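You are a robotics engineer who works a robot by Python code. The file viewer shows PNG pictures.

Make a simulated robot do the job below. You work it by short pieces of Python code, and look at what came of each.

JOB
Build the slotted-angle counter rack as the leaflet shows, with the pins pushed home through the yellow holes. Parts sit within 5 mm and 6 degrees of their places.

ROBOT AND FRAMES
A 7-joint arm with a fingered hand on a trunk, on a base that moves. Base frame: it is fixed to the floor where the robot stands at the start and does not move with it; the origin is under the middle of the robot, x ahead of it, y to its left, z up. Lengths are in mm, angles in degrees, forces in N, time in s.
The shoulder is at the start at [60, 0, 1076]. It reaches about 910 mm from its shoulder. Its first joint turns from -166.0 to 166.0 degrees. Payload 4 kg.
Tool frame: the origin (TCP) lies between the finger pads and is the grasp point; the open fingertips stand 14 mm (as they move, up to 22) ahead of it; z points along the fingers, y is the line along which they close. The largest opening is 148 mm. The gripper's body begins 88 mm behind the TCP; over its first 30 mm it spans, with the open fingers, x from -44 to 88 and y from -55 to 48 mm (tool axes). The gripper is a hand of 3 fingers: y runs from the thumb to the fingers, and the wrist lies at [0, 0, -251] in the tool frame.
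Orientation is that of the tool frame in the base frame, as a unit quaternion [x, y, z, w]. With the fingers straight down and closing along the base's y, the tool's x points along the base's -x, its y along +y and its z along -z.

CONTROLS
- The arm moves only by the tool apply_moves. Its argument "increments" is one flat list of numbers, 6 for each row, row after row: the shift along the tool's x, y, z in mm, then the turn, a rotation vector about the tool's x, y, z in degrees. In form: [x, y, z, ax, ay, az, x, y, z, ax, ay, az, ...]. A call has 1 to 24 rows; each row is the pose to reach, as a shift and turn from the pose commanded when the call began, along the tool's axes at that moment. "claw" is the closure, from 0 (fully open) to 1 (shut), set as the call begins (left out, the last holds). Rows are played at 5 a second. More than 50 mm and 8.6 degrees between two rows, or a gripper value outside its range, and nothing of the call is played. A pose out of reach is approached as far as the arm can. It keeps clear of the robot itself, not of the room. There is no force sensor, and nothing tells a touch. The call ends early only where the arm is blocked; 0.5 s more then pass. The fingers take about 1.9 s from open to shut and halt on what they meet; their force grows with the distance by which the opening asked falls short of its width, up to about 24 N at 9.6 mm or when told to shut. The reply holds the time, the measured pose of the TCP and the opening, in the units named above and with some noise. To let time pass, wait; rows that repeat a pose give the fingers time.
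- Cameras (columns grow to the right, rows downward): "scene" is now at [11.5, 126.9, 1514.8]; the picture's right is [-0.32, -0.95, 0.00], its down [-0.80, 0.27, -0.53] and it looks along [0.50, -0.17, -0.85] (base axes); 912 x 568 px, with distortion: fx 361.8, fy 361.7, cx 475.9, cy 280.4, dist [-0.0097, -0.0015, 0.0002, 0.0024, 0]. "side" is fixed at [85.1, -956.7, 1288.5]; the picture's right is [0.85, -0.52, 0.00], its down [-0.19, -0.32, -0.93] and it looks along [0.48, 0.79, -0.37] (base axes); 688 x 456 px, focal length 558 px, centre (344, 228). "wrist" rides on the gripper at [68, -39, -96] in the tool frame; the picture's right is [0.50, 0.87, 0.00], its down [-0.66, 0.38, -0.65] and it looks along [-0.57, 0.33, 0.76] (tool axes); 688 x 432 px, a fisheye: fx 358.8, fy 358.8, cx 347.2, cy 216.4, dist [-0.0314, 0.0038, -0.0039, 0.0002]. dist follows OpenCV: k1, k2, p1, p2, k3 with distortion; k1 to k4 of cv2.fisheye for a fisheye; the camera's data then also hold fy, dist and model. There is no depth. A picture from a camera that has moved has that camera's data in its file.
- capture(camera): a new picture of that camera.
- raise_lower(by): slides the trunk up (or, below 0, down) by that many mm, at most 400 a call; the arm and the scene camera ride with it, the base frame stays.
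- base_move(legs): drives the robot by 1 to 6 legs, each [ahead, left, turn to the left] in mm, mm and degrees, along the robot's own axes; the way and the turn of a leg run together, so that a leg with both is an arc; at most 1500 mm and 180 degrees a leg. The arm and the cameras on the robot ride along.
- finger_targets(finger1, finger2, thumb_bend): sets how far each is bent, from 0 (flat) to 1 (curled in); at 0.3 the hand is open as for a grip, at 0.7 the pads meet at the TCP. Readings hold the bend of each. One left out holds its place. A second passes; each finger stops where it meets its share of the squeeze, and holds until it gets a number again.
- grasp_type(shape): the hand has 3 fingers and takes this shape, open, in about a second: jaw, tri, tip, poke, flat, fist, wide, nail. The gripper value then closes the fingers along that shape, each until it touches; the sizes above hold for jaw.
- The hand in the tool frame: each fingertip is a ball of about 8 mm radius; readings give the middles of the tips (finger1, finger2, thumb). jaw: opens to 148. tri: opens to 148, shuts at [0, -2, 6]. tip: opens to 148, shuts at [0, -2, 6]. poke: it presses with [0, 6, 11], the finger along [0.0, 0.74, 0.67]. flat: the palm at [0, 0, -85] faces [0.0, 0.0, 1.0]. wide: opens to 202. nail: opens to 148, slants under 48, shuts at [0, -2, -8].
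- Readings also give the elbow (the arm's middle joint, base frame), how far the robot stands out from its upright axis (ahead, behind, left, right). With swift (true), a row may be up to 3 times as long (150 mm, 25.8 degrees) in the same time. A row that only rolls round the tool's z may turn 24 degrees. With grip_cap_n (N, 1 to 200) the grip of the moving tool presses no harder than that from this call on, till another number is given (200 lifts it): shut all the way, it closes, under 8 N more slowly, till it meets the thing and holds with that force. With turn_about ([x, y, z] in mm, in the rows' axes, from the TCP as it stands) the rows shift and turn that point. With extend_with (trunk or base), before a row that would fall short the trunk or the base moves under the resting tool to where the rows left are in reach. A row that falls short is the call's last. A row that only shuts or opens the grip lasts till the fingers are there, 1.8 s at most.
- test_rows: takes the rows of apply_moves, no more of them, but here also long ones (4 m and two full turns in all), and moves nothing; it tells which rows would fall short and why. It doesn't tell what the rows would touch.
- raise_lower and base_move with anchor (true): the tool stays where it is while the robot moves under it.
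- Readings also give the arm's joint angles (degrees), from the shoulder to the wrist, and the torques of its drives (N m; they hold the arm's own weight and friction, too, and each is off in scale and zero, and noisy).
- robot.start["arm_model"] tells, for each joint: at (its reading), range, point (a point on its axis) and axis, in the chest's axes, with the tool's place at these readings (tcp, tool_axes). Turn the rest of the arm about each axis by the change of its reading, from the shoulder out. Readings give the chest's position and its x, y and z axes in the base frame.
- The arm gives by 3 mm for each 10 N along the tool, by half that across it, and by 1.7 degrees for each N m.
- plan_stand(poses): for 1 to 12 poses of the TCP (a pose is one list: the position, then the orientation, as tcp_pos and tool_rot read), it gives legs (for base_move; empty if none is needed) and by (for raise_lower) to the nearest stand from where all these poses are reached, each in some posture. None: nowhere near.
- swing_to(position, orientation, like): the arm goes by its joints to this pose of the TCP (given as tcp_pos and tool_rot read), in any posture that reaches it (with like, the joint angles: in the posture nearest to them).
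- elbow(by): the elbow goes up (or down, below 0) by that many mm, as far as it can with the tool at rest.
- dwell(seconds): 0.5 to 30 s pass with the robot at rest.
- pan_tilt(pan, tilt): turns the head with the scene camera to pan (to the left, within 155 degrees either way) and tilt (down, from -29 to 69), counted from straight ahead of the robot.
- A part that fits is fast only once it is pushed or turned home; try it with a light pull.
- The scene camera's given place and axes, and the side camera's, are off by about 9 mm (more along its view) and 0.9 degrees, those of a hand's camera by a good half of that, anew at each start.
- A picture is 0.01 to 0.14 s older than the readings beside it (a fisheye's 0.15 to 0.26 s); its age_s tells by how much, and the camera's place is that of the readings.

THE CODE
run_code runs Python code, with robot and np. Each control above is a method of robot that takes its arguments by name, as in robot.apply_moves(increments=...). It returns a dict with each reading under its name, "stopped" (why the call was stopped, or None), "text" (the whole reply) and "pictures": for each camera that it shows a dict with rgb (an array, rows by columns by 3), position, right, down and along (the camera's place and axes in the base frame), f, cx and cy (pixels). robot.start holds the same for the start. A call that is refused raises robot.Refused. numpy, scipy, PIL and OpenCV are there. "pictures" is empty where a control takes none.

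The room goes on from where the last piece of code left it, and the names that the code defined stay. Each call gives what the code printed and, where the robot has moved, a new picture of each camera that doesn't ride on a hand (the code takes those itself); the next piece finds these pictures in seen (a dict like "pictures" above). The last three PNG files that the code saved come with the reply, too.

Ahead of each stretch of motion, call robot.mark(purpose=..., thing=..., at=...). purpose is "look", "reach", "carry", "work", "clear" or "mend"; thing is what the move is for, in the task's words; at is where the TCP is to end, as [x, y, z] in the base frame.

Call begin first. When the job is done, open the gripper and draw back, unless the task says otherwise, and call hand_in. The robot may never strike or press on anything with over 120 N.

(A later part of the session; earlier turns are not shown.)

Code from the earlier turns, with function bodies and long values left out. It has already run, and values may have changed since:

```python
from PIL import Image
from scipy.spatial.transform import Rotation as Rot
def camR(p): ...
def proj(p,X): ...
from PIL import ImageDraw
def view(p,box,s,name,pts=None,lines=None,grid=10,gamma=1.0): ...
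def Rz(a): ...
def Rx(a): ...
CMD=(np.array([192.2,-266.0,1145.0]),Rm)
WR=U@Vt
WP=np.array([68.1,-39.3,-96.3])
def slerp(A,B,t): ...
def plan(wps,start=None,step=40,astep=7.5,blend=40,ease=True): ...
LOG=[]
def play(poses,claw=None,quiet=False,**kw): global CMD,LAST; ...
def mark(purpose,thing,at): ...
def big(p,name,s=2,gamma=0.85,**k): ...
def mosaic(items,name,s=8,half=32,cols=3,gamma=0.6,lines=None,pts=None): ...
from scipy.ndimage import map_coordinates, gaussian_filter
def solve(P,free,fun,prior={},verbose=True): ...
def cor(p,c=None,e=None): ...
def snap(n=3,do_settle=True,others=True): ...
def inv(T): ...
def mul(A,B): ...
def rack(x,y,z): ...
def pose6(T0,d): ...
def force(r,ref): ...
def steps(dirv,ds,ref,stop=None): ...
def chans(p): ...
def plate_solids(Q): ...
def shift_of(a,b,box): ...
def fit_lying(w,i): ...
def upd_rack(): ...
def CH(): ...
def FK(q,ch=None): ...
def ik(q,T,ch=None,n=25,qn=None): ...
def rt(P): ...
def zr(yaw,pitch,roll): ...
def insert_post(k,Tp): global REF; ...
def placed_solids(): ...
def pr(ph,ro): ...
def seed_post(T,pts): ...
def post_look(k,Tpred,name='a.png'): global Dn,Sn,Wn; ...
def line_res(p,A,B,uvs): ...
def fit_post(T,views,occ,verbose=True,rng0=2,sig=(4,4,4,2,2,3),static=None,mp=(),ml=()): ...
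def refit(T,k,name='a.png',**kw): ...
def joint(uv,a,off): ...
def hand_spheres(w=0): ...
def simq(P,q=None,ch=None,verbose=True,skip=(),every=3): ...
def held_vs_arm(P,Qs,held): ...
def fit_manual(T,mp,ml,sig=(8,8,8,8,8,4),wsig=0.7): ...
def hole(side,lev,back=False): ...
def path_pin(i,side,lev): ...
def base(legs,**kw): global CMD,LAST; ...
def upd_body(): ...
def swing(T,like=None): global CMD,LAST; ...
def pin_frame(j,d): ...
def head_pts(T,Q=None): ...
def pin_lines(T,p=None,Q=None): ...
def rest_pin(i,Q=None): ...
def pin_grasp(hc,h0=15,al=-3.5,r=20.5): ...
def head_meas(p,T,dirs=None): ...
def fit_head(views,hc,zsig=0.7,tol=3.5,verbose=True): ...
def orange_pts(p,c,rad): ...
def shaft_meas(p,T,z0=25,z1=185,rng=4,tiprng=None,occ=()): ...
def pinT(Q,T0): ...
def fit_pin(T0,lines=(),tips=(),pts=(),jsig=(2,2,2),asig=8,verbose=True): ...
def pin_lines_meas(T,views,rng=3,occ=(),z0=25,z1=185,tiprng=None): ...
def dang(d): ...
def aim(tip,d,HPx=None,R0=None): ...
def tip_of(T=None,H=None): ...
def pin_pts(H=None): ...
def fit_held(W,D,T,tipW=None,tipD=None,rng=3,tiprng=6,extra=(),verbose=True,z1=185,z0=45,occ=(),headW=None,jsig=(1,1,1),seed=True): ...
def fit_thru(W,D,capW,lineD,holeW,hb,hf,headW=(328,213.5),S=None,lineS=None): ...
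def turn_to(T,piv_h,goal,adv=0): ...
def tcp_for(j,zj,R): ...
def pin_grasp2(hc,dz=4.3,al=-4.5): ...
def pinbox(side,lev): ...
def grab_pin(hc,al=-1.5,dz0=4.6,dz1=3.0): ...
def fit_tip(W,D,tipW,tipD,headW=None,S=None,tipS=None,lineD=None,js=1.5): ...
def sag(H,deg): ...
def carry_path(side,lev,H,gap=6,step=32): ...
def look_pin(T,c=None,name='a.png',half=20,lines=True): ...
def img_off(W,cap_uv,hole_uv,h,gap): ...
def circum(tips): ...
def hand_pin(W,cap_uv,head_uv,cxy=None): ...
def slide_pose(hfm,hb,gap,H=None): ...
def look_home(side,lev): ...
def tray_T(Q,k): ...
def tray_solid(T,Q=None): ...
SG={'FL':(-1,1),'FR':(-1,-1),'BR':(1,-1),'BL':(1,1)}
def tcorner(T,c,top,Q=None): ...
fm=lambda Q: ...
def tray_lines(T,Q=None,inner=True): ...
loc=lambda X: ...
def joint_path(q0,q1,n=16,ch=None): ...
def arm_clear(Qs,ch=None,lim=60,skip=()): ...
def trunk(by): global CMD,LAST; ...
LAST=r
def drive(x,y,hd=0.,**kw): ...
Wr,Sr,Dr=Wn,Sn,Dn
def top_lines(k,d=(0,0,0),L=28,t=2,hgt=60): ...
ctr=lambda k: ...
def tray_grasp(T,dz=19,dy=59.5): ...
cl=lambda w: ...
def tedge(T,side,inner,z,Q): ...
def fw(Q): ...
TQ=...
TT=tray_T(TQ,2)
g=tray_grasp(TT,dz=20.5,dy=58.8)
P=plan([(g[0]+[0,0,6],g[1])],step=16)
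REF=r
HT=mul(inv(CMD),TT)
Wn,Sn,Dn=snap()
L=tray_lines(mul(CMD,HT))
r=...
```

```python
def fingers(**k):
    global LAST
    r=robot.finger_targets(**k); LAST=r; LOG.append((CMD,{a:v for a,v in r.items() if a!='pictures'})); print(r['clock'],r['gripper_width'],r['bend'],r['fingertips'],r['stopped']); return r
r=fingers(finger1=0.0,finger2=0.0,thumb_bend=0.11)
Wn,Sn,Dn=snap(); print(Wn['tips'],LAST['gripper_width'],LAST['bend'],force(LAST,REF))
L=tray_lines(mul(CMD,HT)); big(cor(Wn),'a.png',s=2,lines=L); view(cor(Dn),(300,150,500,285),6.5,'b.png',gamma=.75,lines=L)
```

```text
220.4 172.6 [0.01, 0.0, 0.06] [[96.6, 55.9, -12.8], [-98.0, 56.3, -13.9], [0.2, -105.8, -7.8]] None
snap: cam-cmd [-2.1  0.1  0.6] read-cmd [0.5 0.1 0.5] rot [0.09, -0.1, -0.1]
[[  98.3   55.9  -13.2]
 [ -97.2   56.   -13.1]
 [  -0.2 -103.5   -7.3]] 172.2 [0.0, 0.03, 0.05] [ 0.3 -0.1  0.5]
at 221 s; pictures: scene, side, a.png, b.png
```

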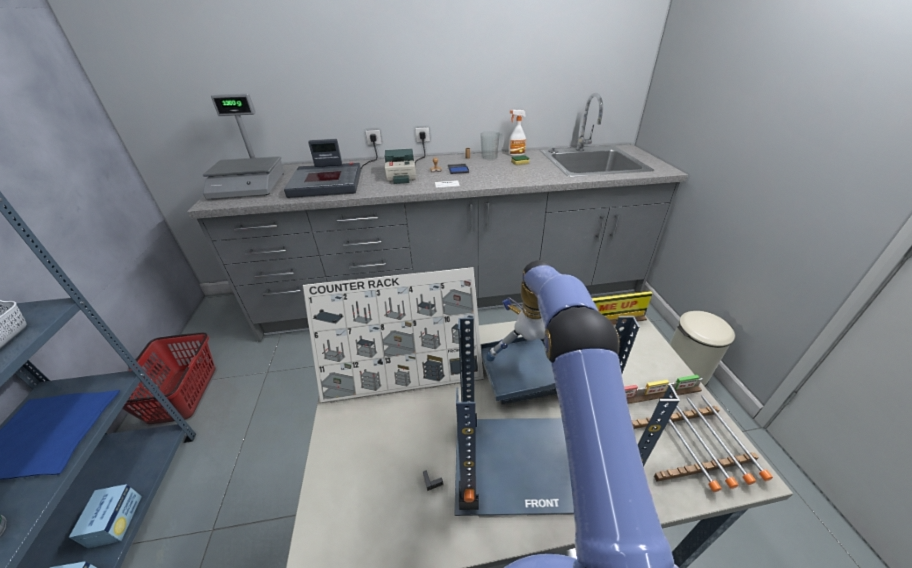

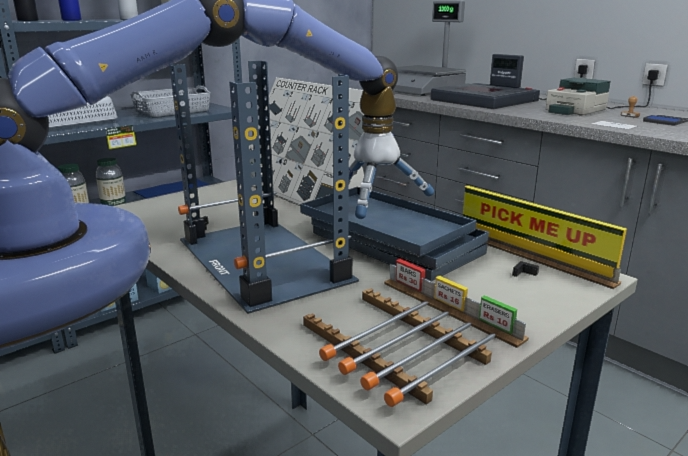

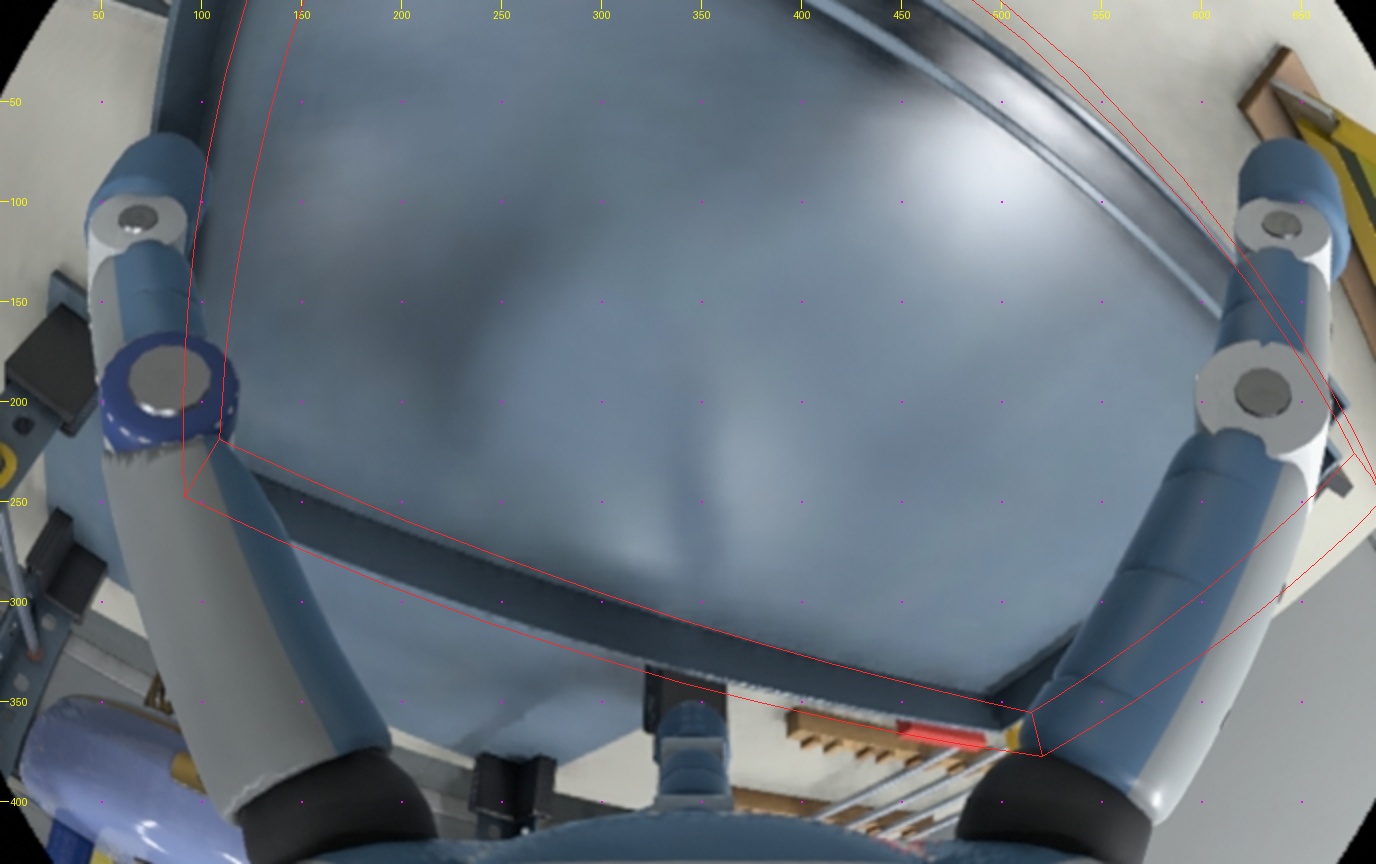

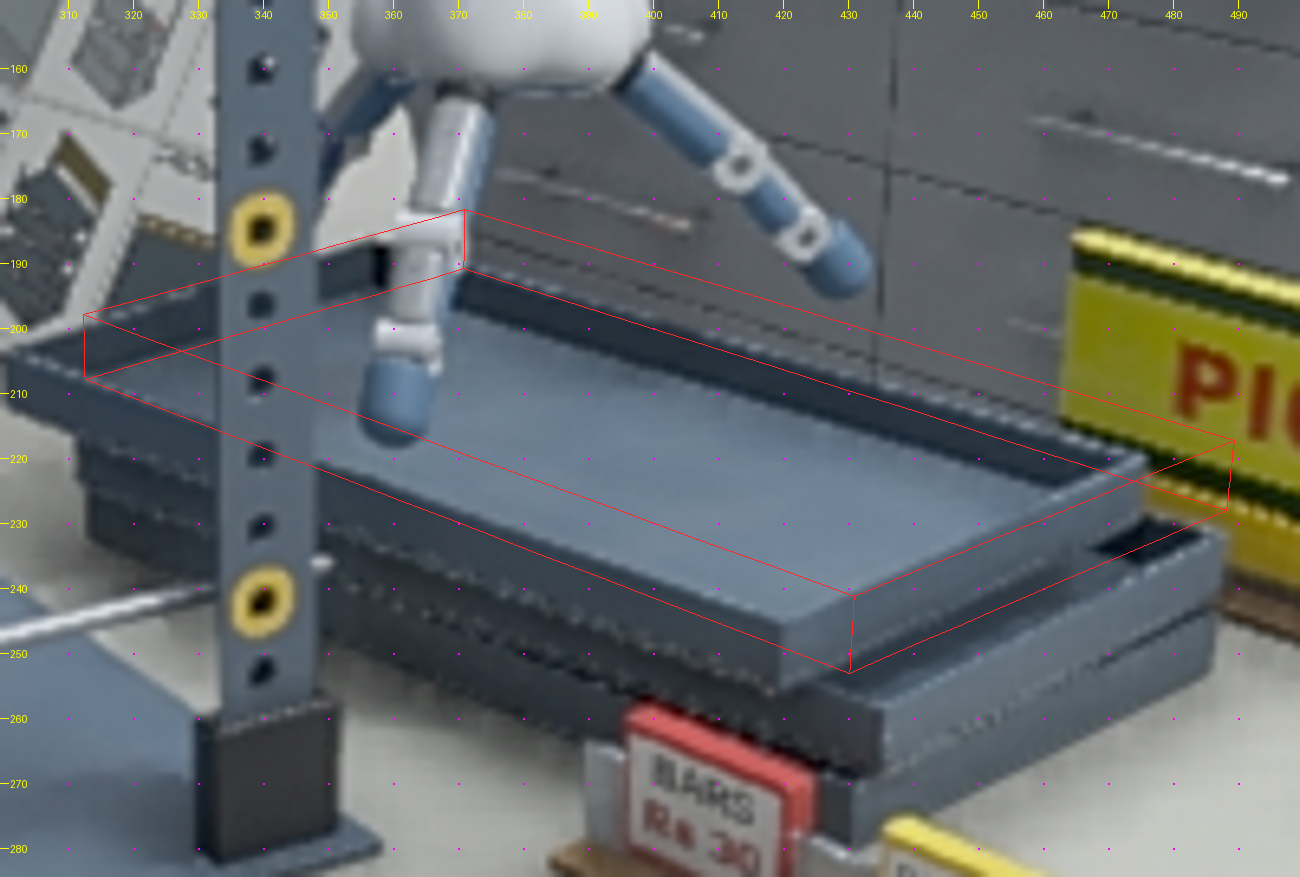

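```python
print('leaflet',shift_of(Dr,Dn,(275,80,325,190)),shift_of(Sr,Sn,(310,275,450,395)),'lower trays',shift_of(Dr,Dn,(425,262,490,275)),'BR post',shift_of(Dr,Dn,(333,225,348,280)))
def tray_box(T,Q=None):
    Q=Q or TQ; return T
def edge_pts(p,A,B,n=14,rng=3,pol=0,t0=.08,t1=.92,minG=6,occ=()):
    "sub-pixel edge points near the projected segment AB"
    im=chans(p); H_,W_=im.shape[:2]; ts=np.linspace(t0,t1,n); X=A+np.outer(ts,B-A); uv=proj(p,X); tg=proj(p,X+(B-A)*1e-3)-uv; tg/=np.linalg.norm(tg,axis=1)[:,None]; nn=np.c_[tg[:,1],-tg[:,0]]
    offs=np.arange(-rng-1,rng+1.01,.25); out=[]; mk=p.get('raw',p).get('mask'); dist=np.linalg.norm(X-p['position'],axis=1); ok=np.ones(n,bool)
    for s in occ: ok&=s.hit(p['position'],(X-p['position'])/dist[:,None])>dist-2
    for q in range(n):
        if not ok[q] or not(4<uv[q,0]<W_-5 and 4<uv[q,1]<H_-5) or (mk is not None and mk[int(uv[q,1]),int(uv[q,0])]): continue
        pr=0
        for w in(-1,0,1): S_=uv[q]+np.outer(offs,nn[q])+tg[q]*w; pr=pr+np.stack([map_coordinates(im[...,c],[S_[:,1],S_[:,0]],order=1) for c in range(3)],1)/3
        g=pr[4:]-pr[:-4]; oo=offs[2:-2]; g=np.linalg.norm(g,axis=1)/1.73 if pol==0 else g.mean(1)*pol; b=np.argmax(g)
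        if b<2 or b>len(g)-3 or g[b]<minG: continue
        w=np.clip(g-.6*g[b],0,None)*(abs(oo-oo[b])<1.3); out.append(uv[q]+nn[q]*(w@oo)/w.sum())
    return np.array(out)
mosaic([(cor(Dn),c) for c in [(305,207),(360,190),(420,250),(474,224)]],'a.png',s=14,half=20,cols=2,gamma=.7)
view(cor(Sn),(465,325,565,415),12,'b.png',gamma=.7)
```

```text
leaflet [-0.05999999865889549, -0.009999999776482582] [-0.09000000357627869, 0.019999999552965164] lower trays [-0.009999999776482582, 0.0] BR post [-0.0, 0.03999999910593033]
at 221 s; pictures: a.png, b.png
```

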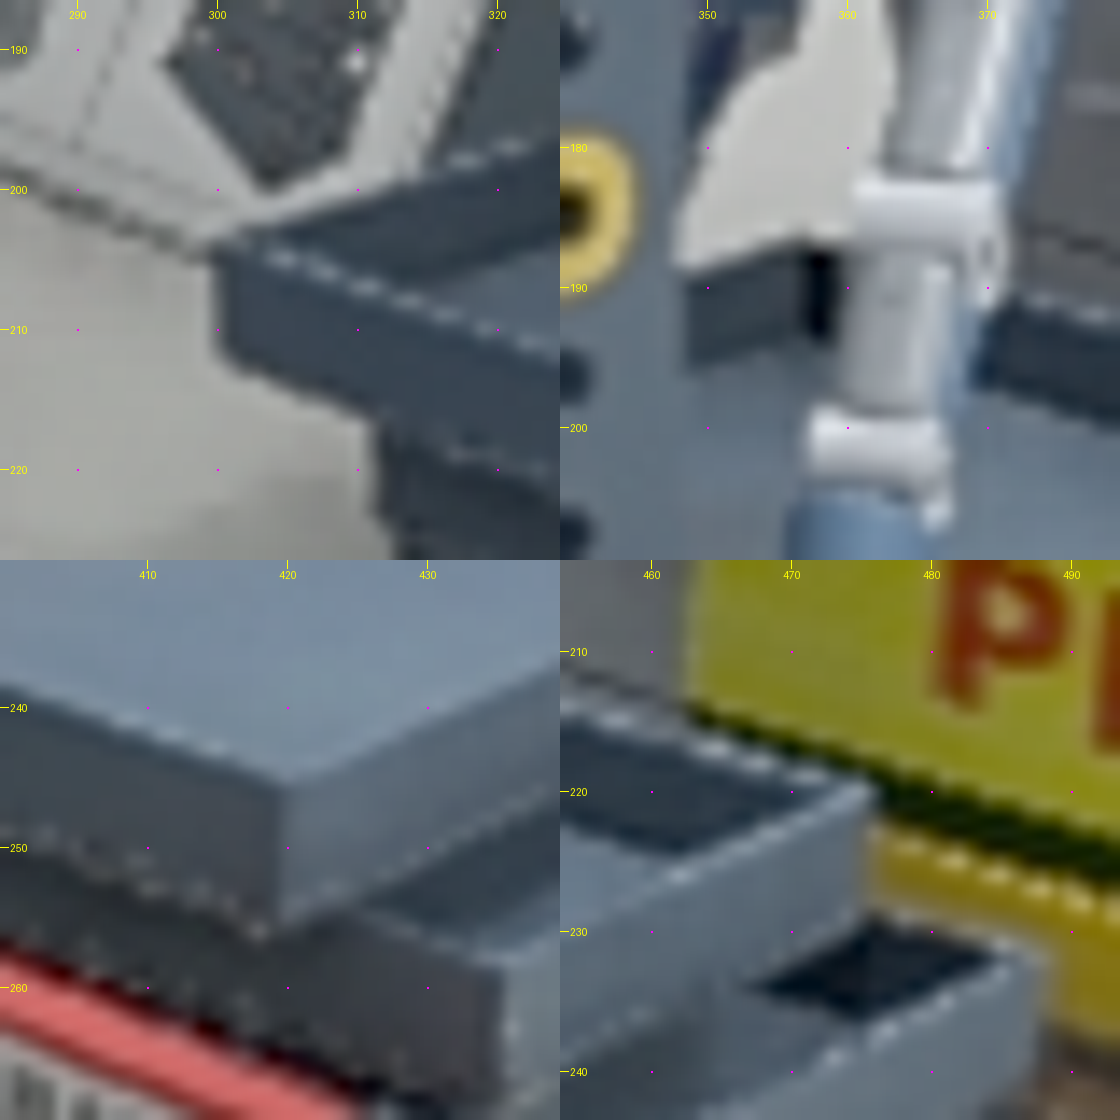

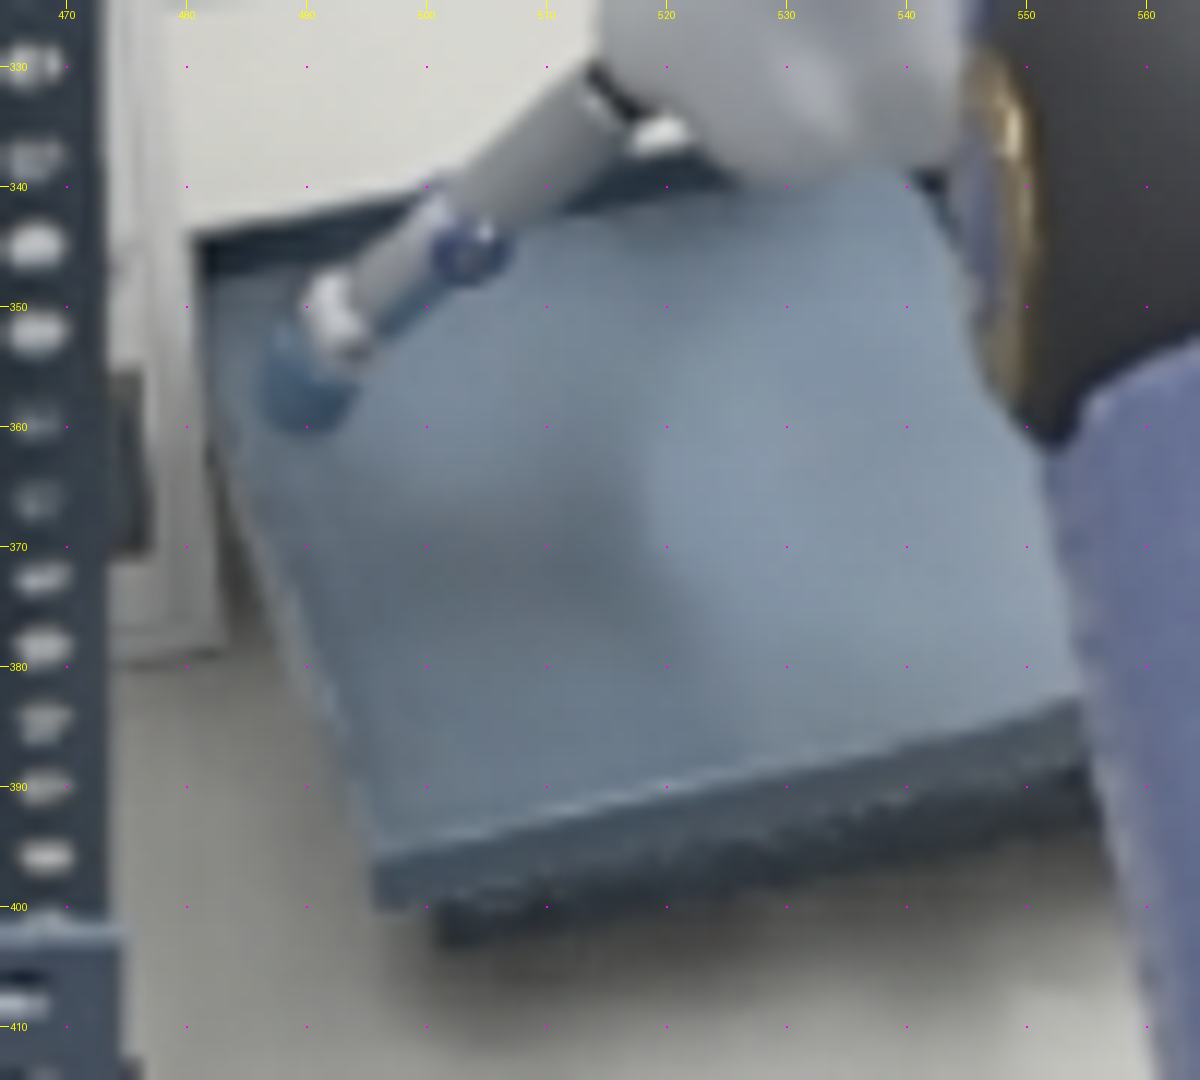

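```python
TQ['Hw']=19.6
def tpt(T,c,top): return T[0]+T[1]@np.array([SG[c][0]*TQ['ab'][0],SG[c][1]*TQ['ab'][1],TQ['H']-(0 if top else TQ['Hw'])])
def T6(T0,d): R,c=pose6(T0,d); return c,R
def fit_tray(T0,pts=(),edges=(),sig=(30,30,10,5,5,8),verbose=True):
    Q={'d':np.zeros(6)}
    def f(Q):
        T=T6(T0,Q['d']); return np.concatenate([(proj(cor(p),tpt(T,c,t))[0]-uv)/0.5 for p,c,t,uv in pts]+[line_res(cor(p),*tedge(T,s,i,z,TQ),uv)/sg for p,s,i,z,uv,sg in edges if len(uv)])
    Q=solve(Q,['d'],f,prior={'d':(0,np.array(sig,float))},verbose=verbose); T=T6(T0,Q['d'])
    if verbose: print('  centre',T[0],'yaw,pitch,roll',np.round(Rot.from_matrix(T[1]).as_euler('ZYX',degrees=True),2).tolist())
    return T
Tn=fit_tray(TT,[(Dn,'FL',1,(299.6,203.9)),(Dn,'FL',0,(300.2,211.7)),(Dn,'FR',1,(419.5,245.6)),(Dn,'FR',0,(419.2,255.3)),(Dn,'BR',1,(476.2,220)),(Dn,'BL',1,(356.6,186.2)),(Sn,'BL',1,(480.1,343.8)),(Sn,'FL',1,(495.7,395.9)),(Sn,'FL',0,(496,400.2))])
L=tray_lines(Tn); big(cor(Wn),'a.png',s=2,lines=L)
print([(np.array(X)-Tn[0])@Tn[1] for X in ([671,54.5,851],[698.2,59.5,902.7],[743.3,67.3,982.2])])
```

```text
n 24 rms 0.75
   d [-15.3, 19.26, 1.62, -0.33, -0.03, 2.18] +- [0.89, 0.86, 0.64, 0.18, 0.31, 0.21]
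  centre [ 689.4 -107.   895. ] yaw,pitch,roll [13.77, -0.03, -0.33]
[array([ 20.6, 161.5, -43.1]), array([ 48.2, 159.5,   8.6]), array([ 93.9, 155.9,  88. ])]
at 221 s; pictures: a.png
```

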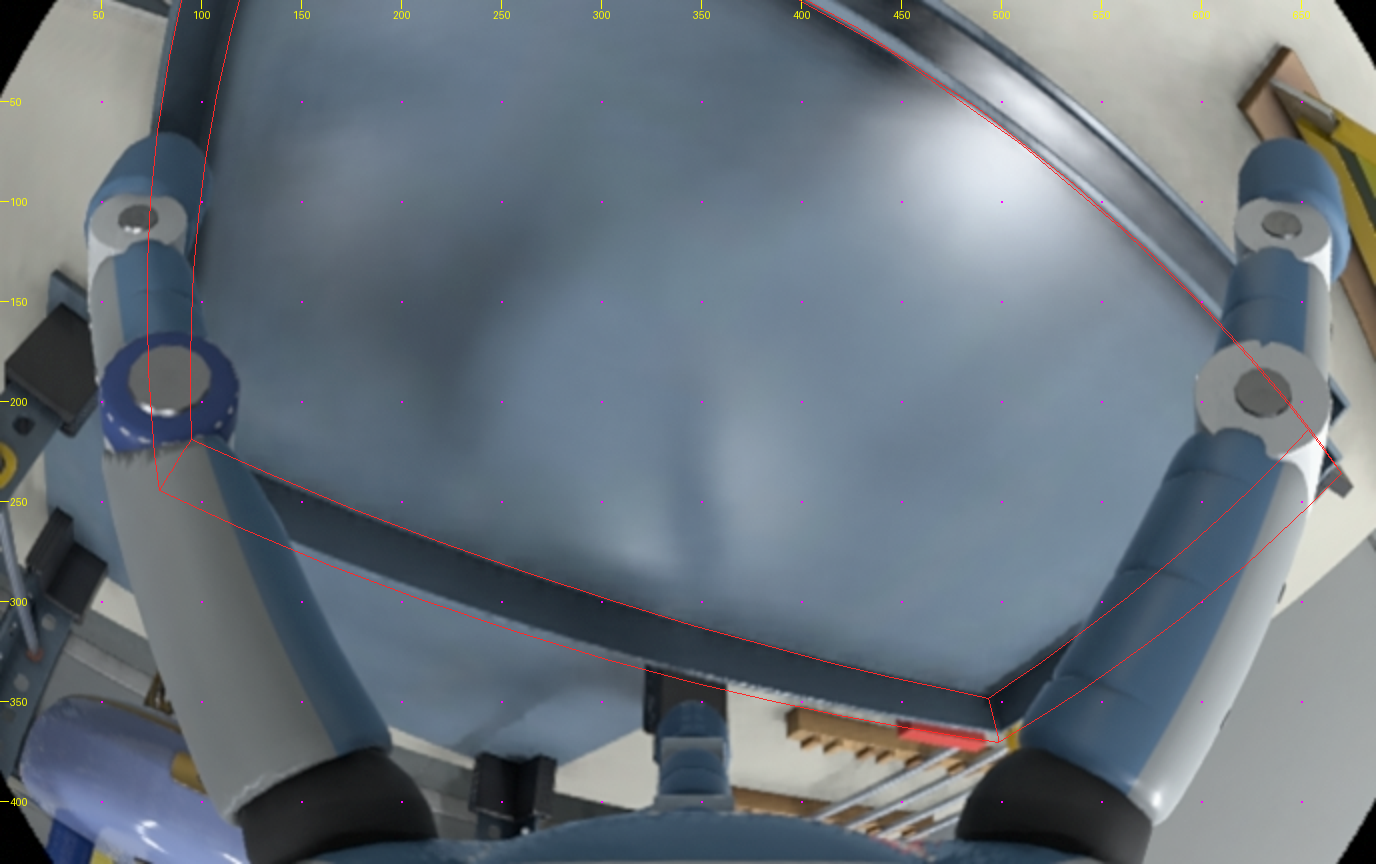

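```python
def finger_mask(W):
    "pixels covered by the hand, from the tips' readings"
    w=cor(W); Rt=camR(W)@WR.T; pt=W['position']-Rt@WP; M=Image.new('L',(688,432),0); d=ImageDraw.Draw(M)
    for tp in W['tips']:
        tp=np.array(tp,float); u=np.r_[tp[:2]/np.linalg.norm(tp[:2]),0]; b=u*38+[0,0,-88]
        for t in np.linspace(0,1,25):
            for off in (0,4):
                X=pt+Rt@(b+(tp-b)*t+u*off*2*np.sin(np.pi*t)); c=proj(w,X)[0]; r=358.8*(13.5 if t<.75 else 11.5)/np.linalg.norm(X-w['position'])*1.15+3; d.ellipse([c[0]-r,c[1]-r,c[0]+r,c[1]+r],fill=255)
    m=np.array(M)>0; m[395:]=True; return m
def wrist_edges(W,T,rng=5):
    W['mask']=finger_mask(W); w=cor(W); E=[]
    for s,i,z,pol in [('F',1,'top',0),('F',1,'floor',0),('R',1,'top',0),('R',1,'floor',0),('B',1,'top',0),('L',1,'top',0)]:
        A,B=tedge(T,s,i,z,TQ); c=T[0]+T[1]@[0,0,TQ['fl']]
        a,b=proj(w,[A*.5+B*.5,A*.49+B*.51]); nn=np.array([(b-a)[1],-(b-a)[0]])
        # brighter side: the rim's top face for top edges, the floor for floor edges
        if z=='top': ref=sum(tedge(T,s,0,'top',TQ))/2
        else: ref=(A+B)/2*.9+c*.1
        pol=np.sign((proj(w,ref)[0]-a)@nn)
        E.append((W,s,i,z,edge_pts(w,A,B,n=30 if s in'FB' else 20,rng=rng,pol=pol,t0=.03,t1=.97,minG=5),0.7 if z=='top' else 1.2))
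    return E
def show_edges(W,T,E,name='a.png'):
    big(cor(W),name,s=2,lines=[tuple(tedge(T,s,i,z,TQ)) for p,s,i,z,uv,sg in E]); I=Image.open(name); d=ImageDraw.Draw(I)
    for p,s,i,z,uv,sg in E:
        for u,v in uv: d.ellipse([(u+.5)*2-2,(v+.5)*2-2,(u+.5)*2+2,(v+.5)*2+2],outline=(0,255,0))
    I.save(name)
PTS=[(Dn,'FL',1,(299.6,203.9)),(Dn,'FL',0,(300.2,211.7)),(Dn,'FR',1,(419.5,245.6)),(Dn,'FR',0,(419.2,255.3)),(Dn,'BR',1,(476.2,220)),(Dn,'BL',1,(356.6,186.2)),(Sn,'BL',1,(480.1,343.8)),(Sn,'FL',1,(495.7,395.9))]
Tn=(Tn[0]*[1,1,0]+[0,0,TT[0][2]],Rz(13.77))
for rg in (7,3):
    E=wrist_edges(Wn,Tn,rg); Tn=fit_tray(Tn,PTS,E,sig=(5,5,1,.3,.3,2))
show_edges(Wn,Tn,E)
```

```text
n 69 rms 0.76
   d [2.46, 2.09, 0.34, -0.07, 0.0, 0.53] +- [0.12, 0.33, 0.26, 0.09, 0.17, 0.11]
  centre [ 691.3 -104.4  893.8] yaw,pitch,roll [14.3, 0.0, -0.07]
n 69 rms 0.67
   d [0.15, 0.02, 0.04, 0.0, 0.03, -0.0] +- [0.11, 0.36, 0.26, 0.09, 0.17, 0.12]
  centre [ 691.4 -104.3  893.8] yaw,pitch,roll [14.3, 0.03, -0.07]
at 221 s; pictures: a.png
```

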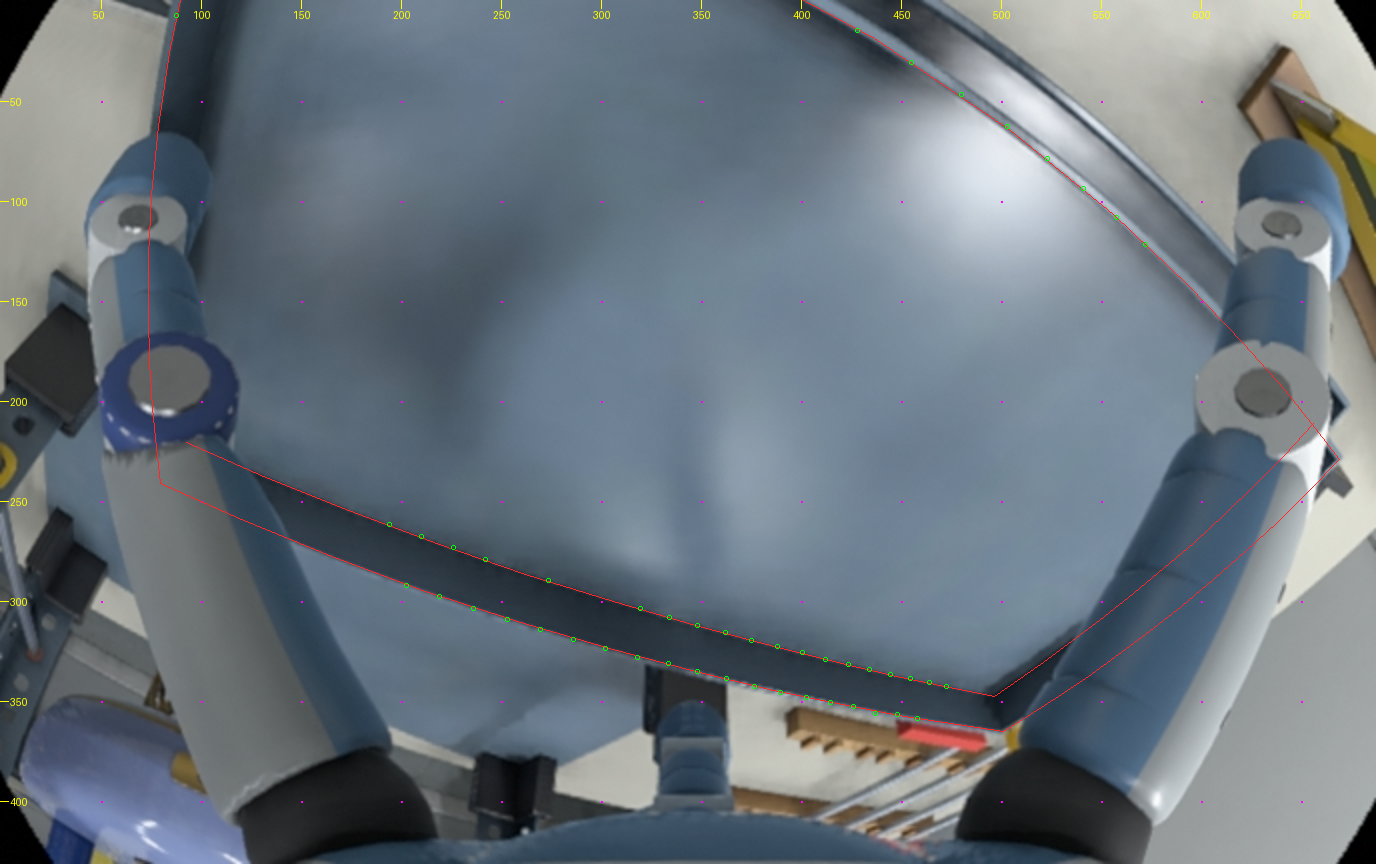

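```python
TT=(Tn[0]*[1,1,0]+[0,0,893.5],Rz(14.3)); g=tray_grasp(TT,dz=15.7,dy=55.5); print(g[0])
mark('mend','tray',g[0])
up=(g[0]+[0,0,25],g[1])
play([(CMD[0]*.6+up[0]*.4+[0,0,7],slerp(CMD[1],g[1],.4)),up,up],claw=cl(153),quiet=True); print(LAST['fingertips'])
r=play(plan([(g[0]+[0,0,4],g[1])],step=11)); REF=r
F=steps([0,0,-1],[4],REF,stop=3)
Wn,Sn,Dn=snap(); print(Wn['tips'],force(LAST,REF))
E=wrist_edges(Wn,TT,4); Tn=fit_tray(TT,[],E,sig=(3,3,1,.3,.3,1)); show_edges(Wn,Tn,E); view(cor(Dn),(340,160,440,230),12,'b.png',gamma=.75)
```

```text
[677.7 -50.5 909.2]
[[74.5, 42.8, 3.4], [-74.3, 43.7, 4.5], [0.1, -85.8, 3.6]]
t 223.2 stopped None tcp [676.4 -51.  914.4] err [-1.3 -0.5  1.2] rot err [ 0.1  0.1 -0.3] w 149.6 
  q [-3.1, 57.9, -1.7, 62.9, 1.8, 59.4, 77.7] tq [-0.3, -19.43, -0.56, -6.29, 0.0, -0.05, 0.0] 
  tips [[72.5, 42.1, 4.0], [-73.1, 42.3, 4.3], [-0.4, -84.0, 4.3]] elbow [382.0, -61.0, 1298.8] chest [17.9, -78.8, 1149.4]
cmd 4.0 moved 2.8 F [ 0.3 -0.  -0.5] t 223.6
snap: cam-cmd [-1.1 -0.2  1.3] read-cmd [-0.   0.   1.3] rot [0.09, 0.11, -0.29]
[[ 72.5  42.1   4. ]
 [-73.1  42.3   4.3]
 [ -0.4 -84.    4.3]] [0.3 0.1 0.4]
n 48 rms 0.51
   d [-0.31, 0.11, 0.07, -0.01, -0.04, -0.15] +- [0.08, 0.31, 0.17, 0.12, 0.14, 0.08]
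  centre [ 691.1 -104.3  893.6] yaw,pitch,roll [14.15, -0.04, -0.01]
at 224 s; pictures: scene, side, a.png, b.png
```

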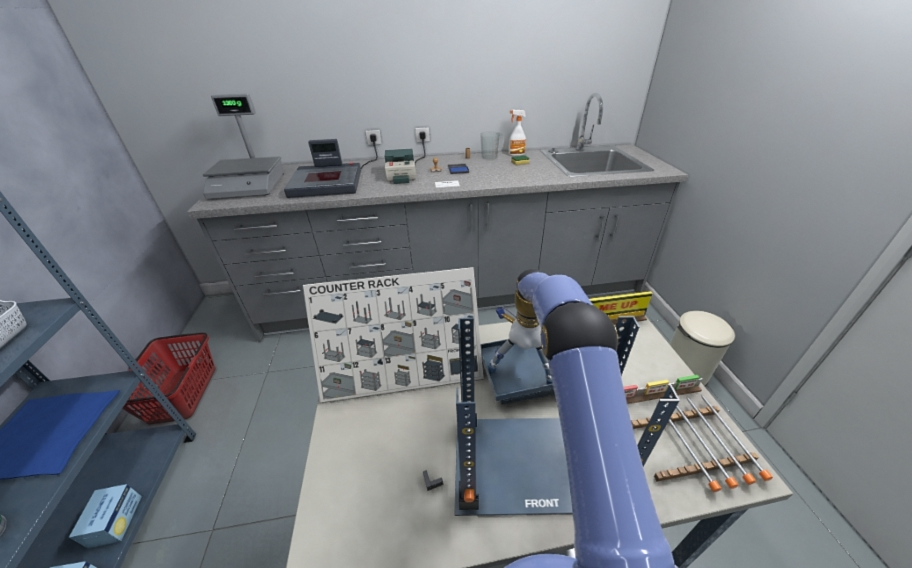

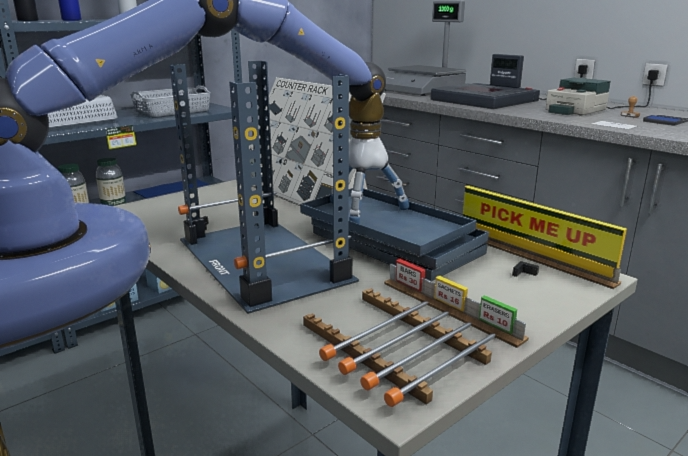

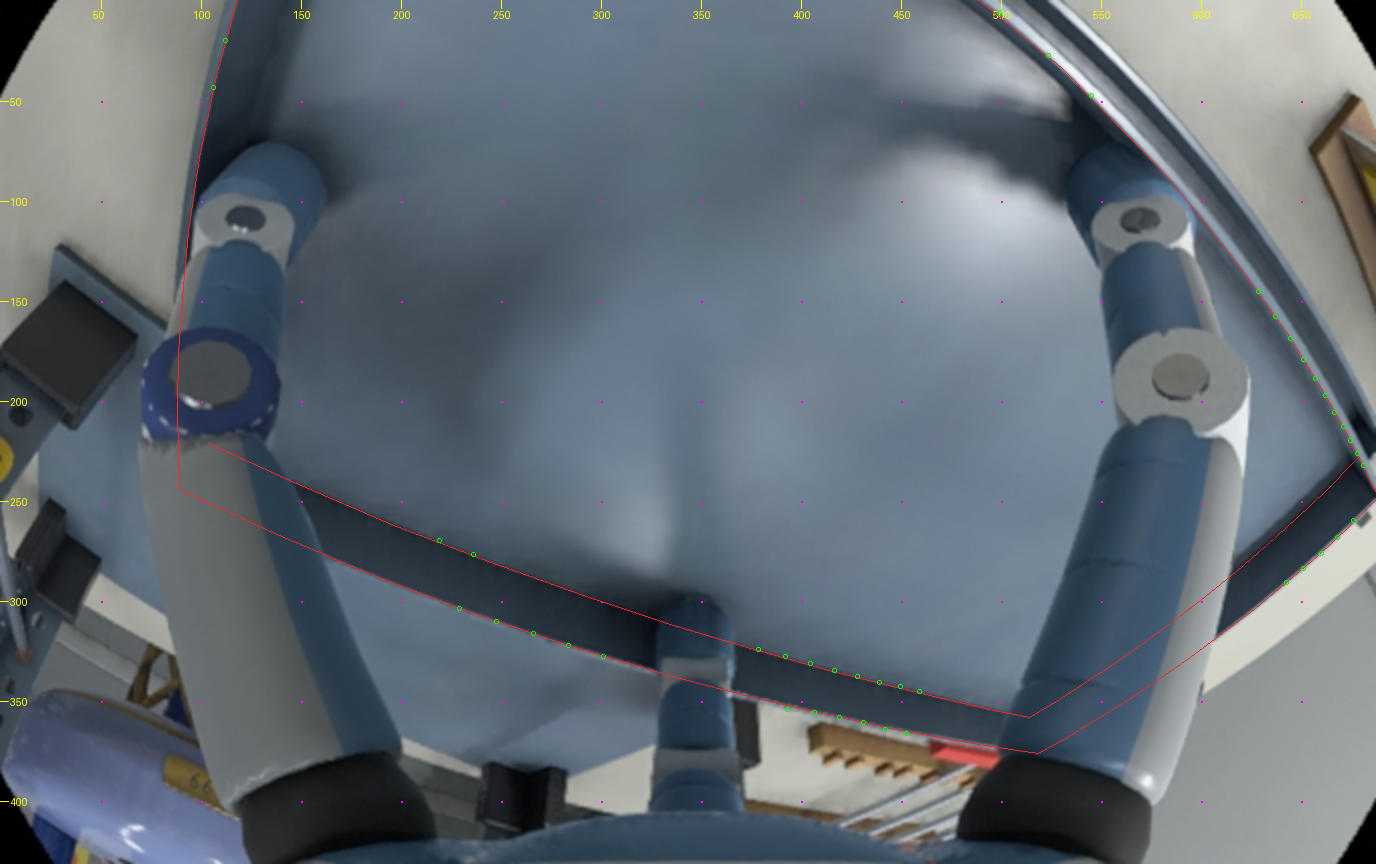

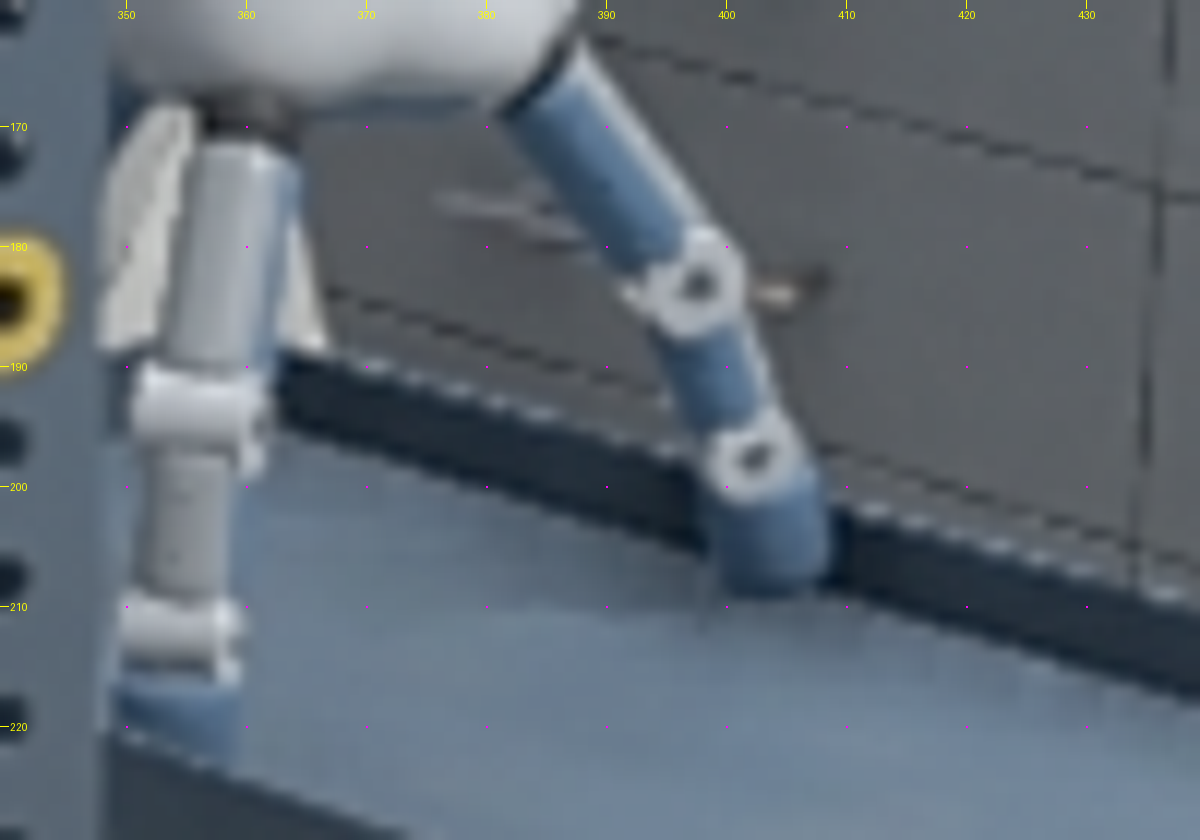

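```python
r=play([(CMD[0]+[0,0,-2.2],CMD[1])],claw=cl(176)); print(force(r,REF),r['bend'])
HT0=mul(inv((np.array(r['tcp_pos']),CMD[1])),Tn)
mark('carry','tray',rack(0,55,97)); r=play(plan([(CMD[0]+[2,-9,22],CMD[1])],step=7))
Wn,Sn,Dn=snap(); print(Wn['tips'],LAST['gripper_width'],LAST['bend'],force(LAST,REF))
def tool_of(W): Rt=camR(W)@WR.T; return W['position']-Rt@WP,Rt
def held_tray(W,H,rngs=(12,6,3),pts=(),name='a.png',sig=(4,6,5,3,2,1.5)):
    T=mul(tool_of(W),H)
    for k,rg in enumerate(rngs): E=wrist_edges(W,T,rg); T=fit_tray(T,pts,E,sig=sig,verbose=k==len(rngs)-1)
    if name: show_edges(W,T,E,name)
    H=mul(inv(tool_of(W)),T); print('  in hand',H[0],np.round((Rot.from_matrix(Rx(180)@H[1]).as_euler('ZYX',degrees=True)),2).tolist()); return T,H
Tn,HT=held_tray(Wn,mul(HT0,(np.array([0,3,-4.]),Rx(1.5))))
print('start',HT0[0])
view(cor(Dn),(290,150,490,285),6.5,'b.png',gamma=.75,lines=tray_lines(Tn))
```

```text
t 224.8 stopped None tcp [677.8 -49.9 907.7] err [0.1 0.6 0.7] rot err [ 0.1  0.1 -0.3] w 166.4 
  q [-3.1, 58.4, -1.8, 62.9, 1.8, 58.8, 77.7] tq [-0.25, -19.47, -0.21, -6.66, 0.14, 0.03, -0.08] 
  tips [[75.3, 45.2, 1.2], [-75.8, 44.2, 0.8], [-0.5, -90.7, -1.2]] elbow [383.0, -60.3, 1296.8] chest [18.0, -78.9, 1149.4]
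[ 0.2 -0.5 -0.4] [0.26, 0.26, 0.14]
t 226.5 stopped None tcp [678.5 -60.3 929.5] err [-1.2 -0.8  0.5] rot err [ 0.3  0.2 -0.3] w 160.8 
  q [-2.0, 56.7, -1.7, 62.2, 2.1, 61.3, 76.5] tq [-0.5, -21.15, -0.86, -7.59, -0.17, -0.04, -0.01] 
  tips [[74.1, 47.1, 3.9], [-73.8, 46.6, 4.1], [-0.3, -93.6, -1.8]] elbow [381.3, -65.4, 1306.3] chest [18.1, -78.9, 1149.4]
snap: cam-cmd [-1.5  0.9  0.6] read-cmd [-1.2 -0.6  0.3] rot [0.37, 0.29, -0.39]
[[ 75.8  46.3   3.5]
 [-73.6  46.3   4.7]
 [ -0.8 -94.6  -2.3]] 158.6 [0.24, 0.25, 0.15] [ 0.1  0.4 -3.6]
n 50 rms 0.51
   d [-0.0, -0.07, 0.09, -0.0, -0.07, -0.0] +- [0.09, 0.3, 0.18, 0.12, 0.15, 0.08]
  centre [ 692.3 -108.6  911.5] yaw,pitch,roll [14.2, -0.17, 2.43]
  in hand [ 1.1 51.  17.4] [0.29, -0.36, 2.0]
start [-0.6 56.  14.1]
at 227 s; pictures: scene, side, a.png, b.png
```

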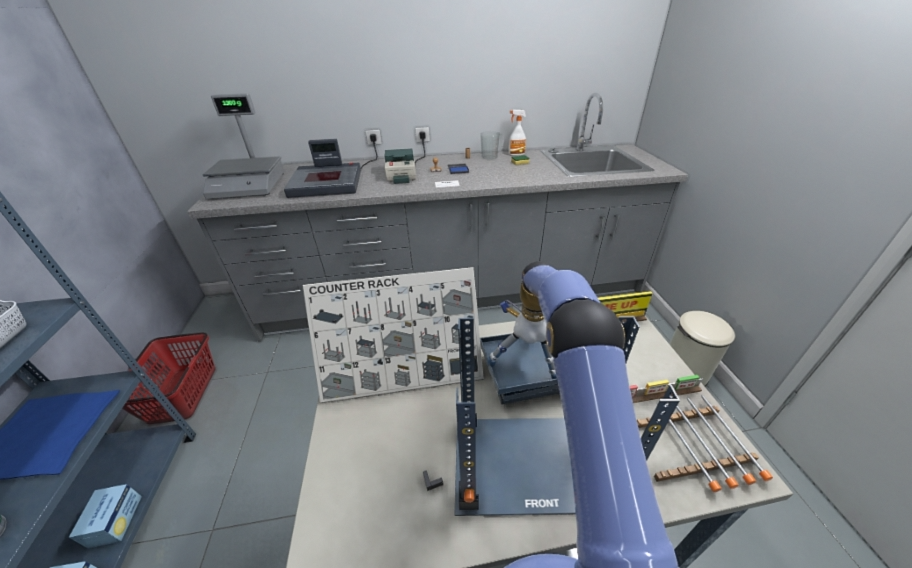

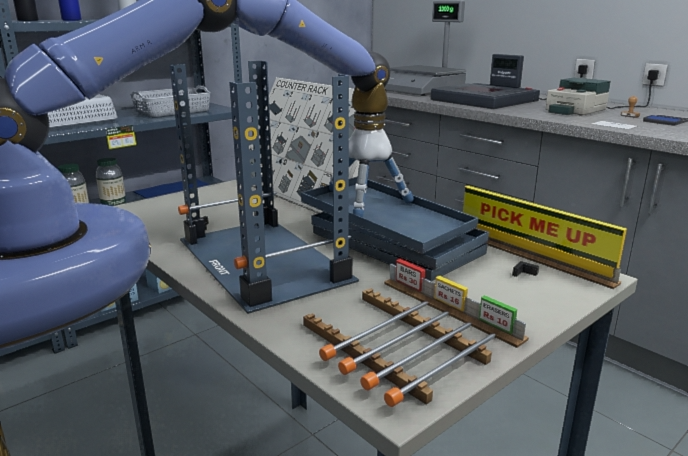

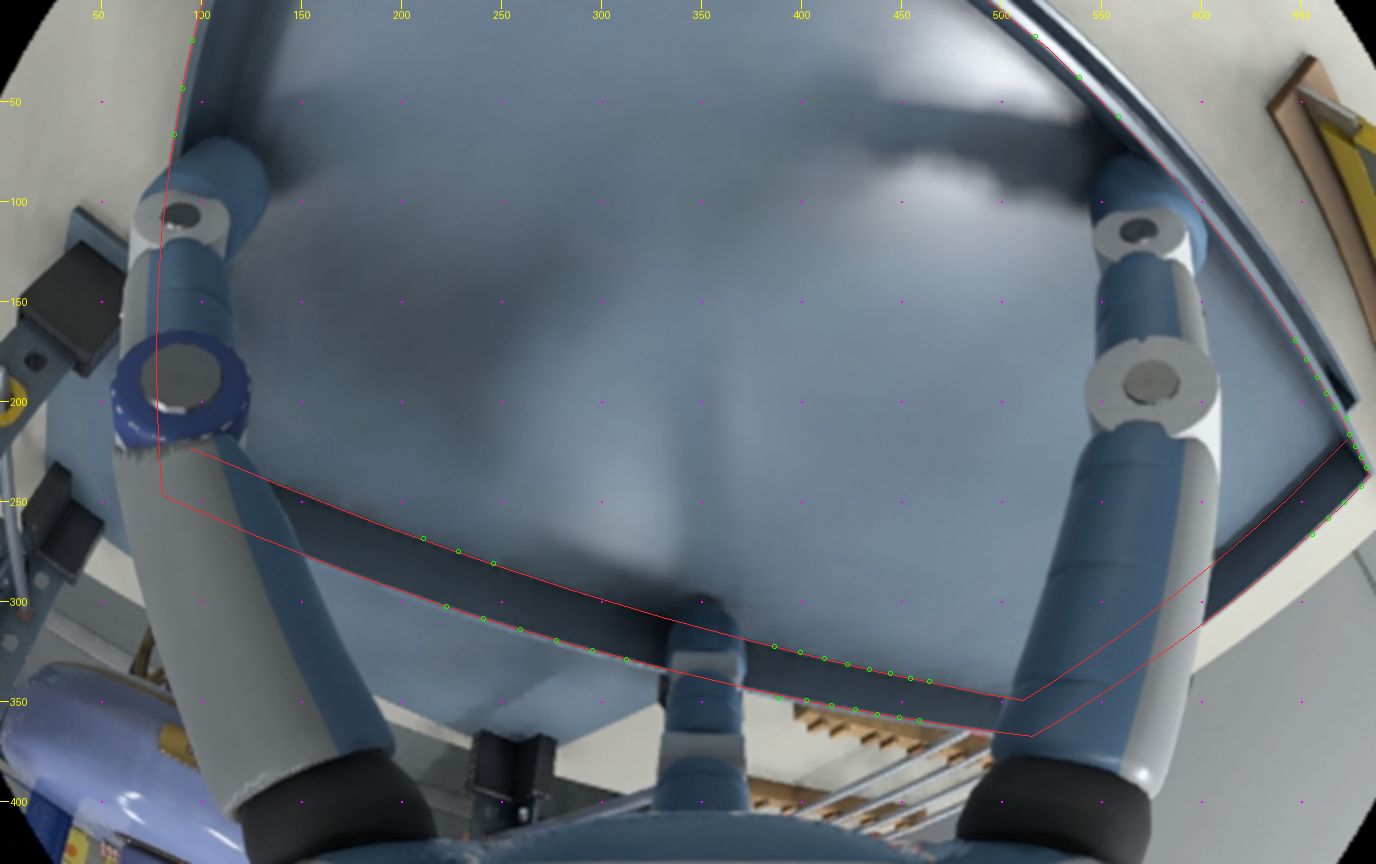

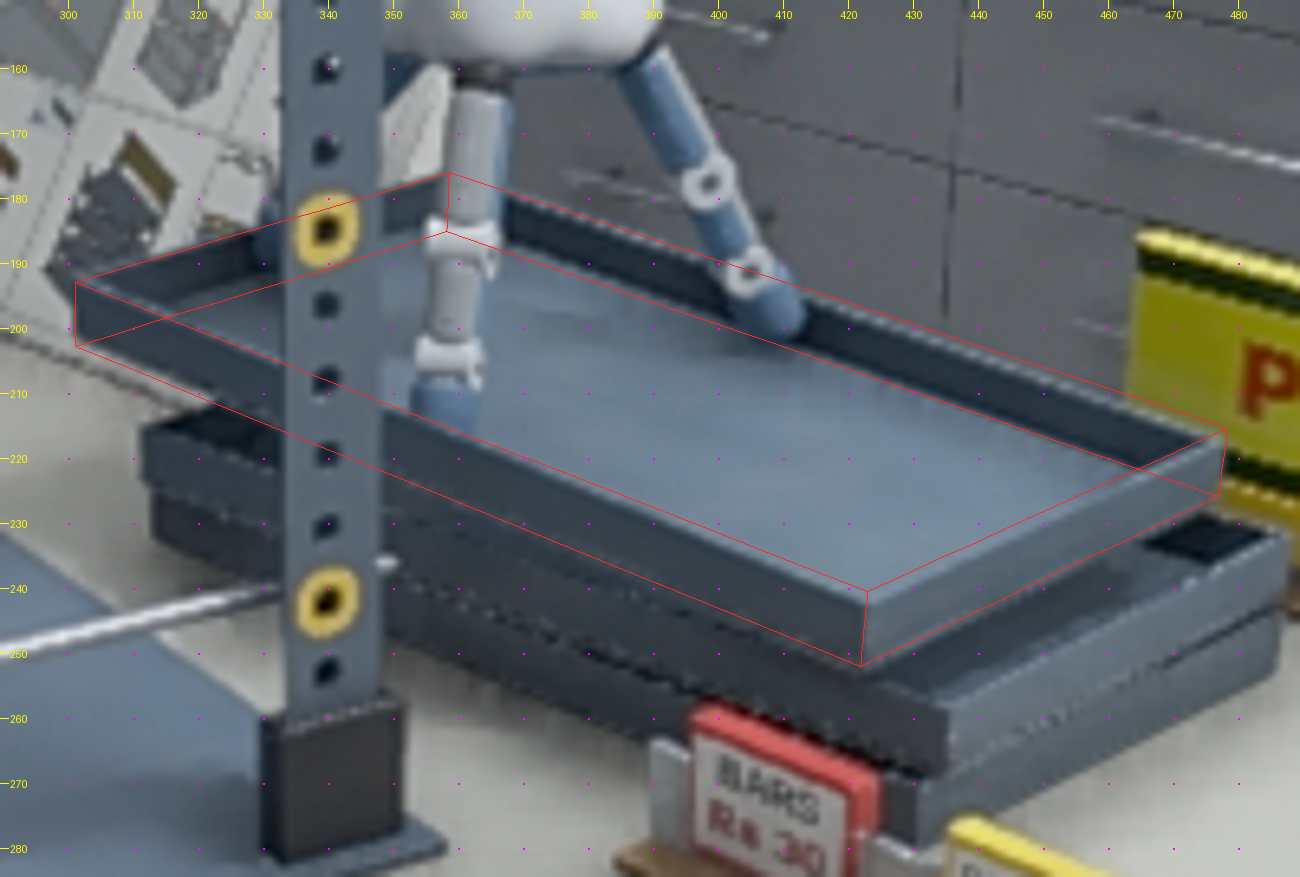

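```python
H1=HT
r=play(plan([(CMD[0]+[0,-8,26],Rz(-3)@CMD[1])],step=3,astep=.4))
Wn,Sn,Dn=snap(); print(Wn['tips'],LAST['gripper_width'],LAST['bend'],force(LAST,REF))
Tn,HT=held_tray(Wn,HT,rngs=(6,3))
```

```text
t 232.1 stopped None tcp [678.7 -67.3 953.9] err [-1.   0.2 -1.1] rot err [ 0.2  0.3 -0. ] w 158.4 
  q [-1.8, 54.8, -2.5, 61.3, 2.6, 64.1, 78.4] tq [-0.43, -21.11, -0.91, -7.82, -0.18, 0.03, -0.01] 
  tips [[74.1, 43.3, 5.3], [-74.1, 43.1, 5.9], [-0.1, -95.8, -3.1]] elbow [373.9, -69.7, 1316.2] chest [18.2, -78.8, 1149.4]
snap: cam-cmd [-1.4 -0.4 -0.2] read-cmd [-0.7  0.3 -0.8] rot [0.21, 0.28, -0.09]
[[ 74.1  43.3   5.3]
 [-74.1  43.1   5.9]
 [ -0.1 -95.8  -3.1]] 158.4 [0.25, 0.25, 0.13] [ 0.1  0.4 -3.5]
n 40 rms 0.88
   d [0.25, -0.91, 2.04, 0.03, -1.44, -0.06] +- [0.23, 1.81, 1.81, 0.14, 1.28, 0.08]
  centre [ 690.4 -118.5  941.9] yaw,pitch,roll [12.0, -4.14, 3.48]
  in hand [ 1.2 52.2 12.7] [0.78, -4.3, 3.3]
at 233 s; pictures: scene, side, a.png
```

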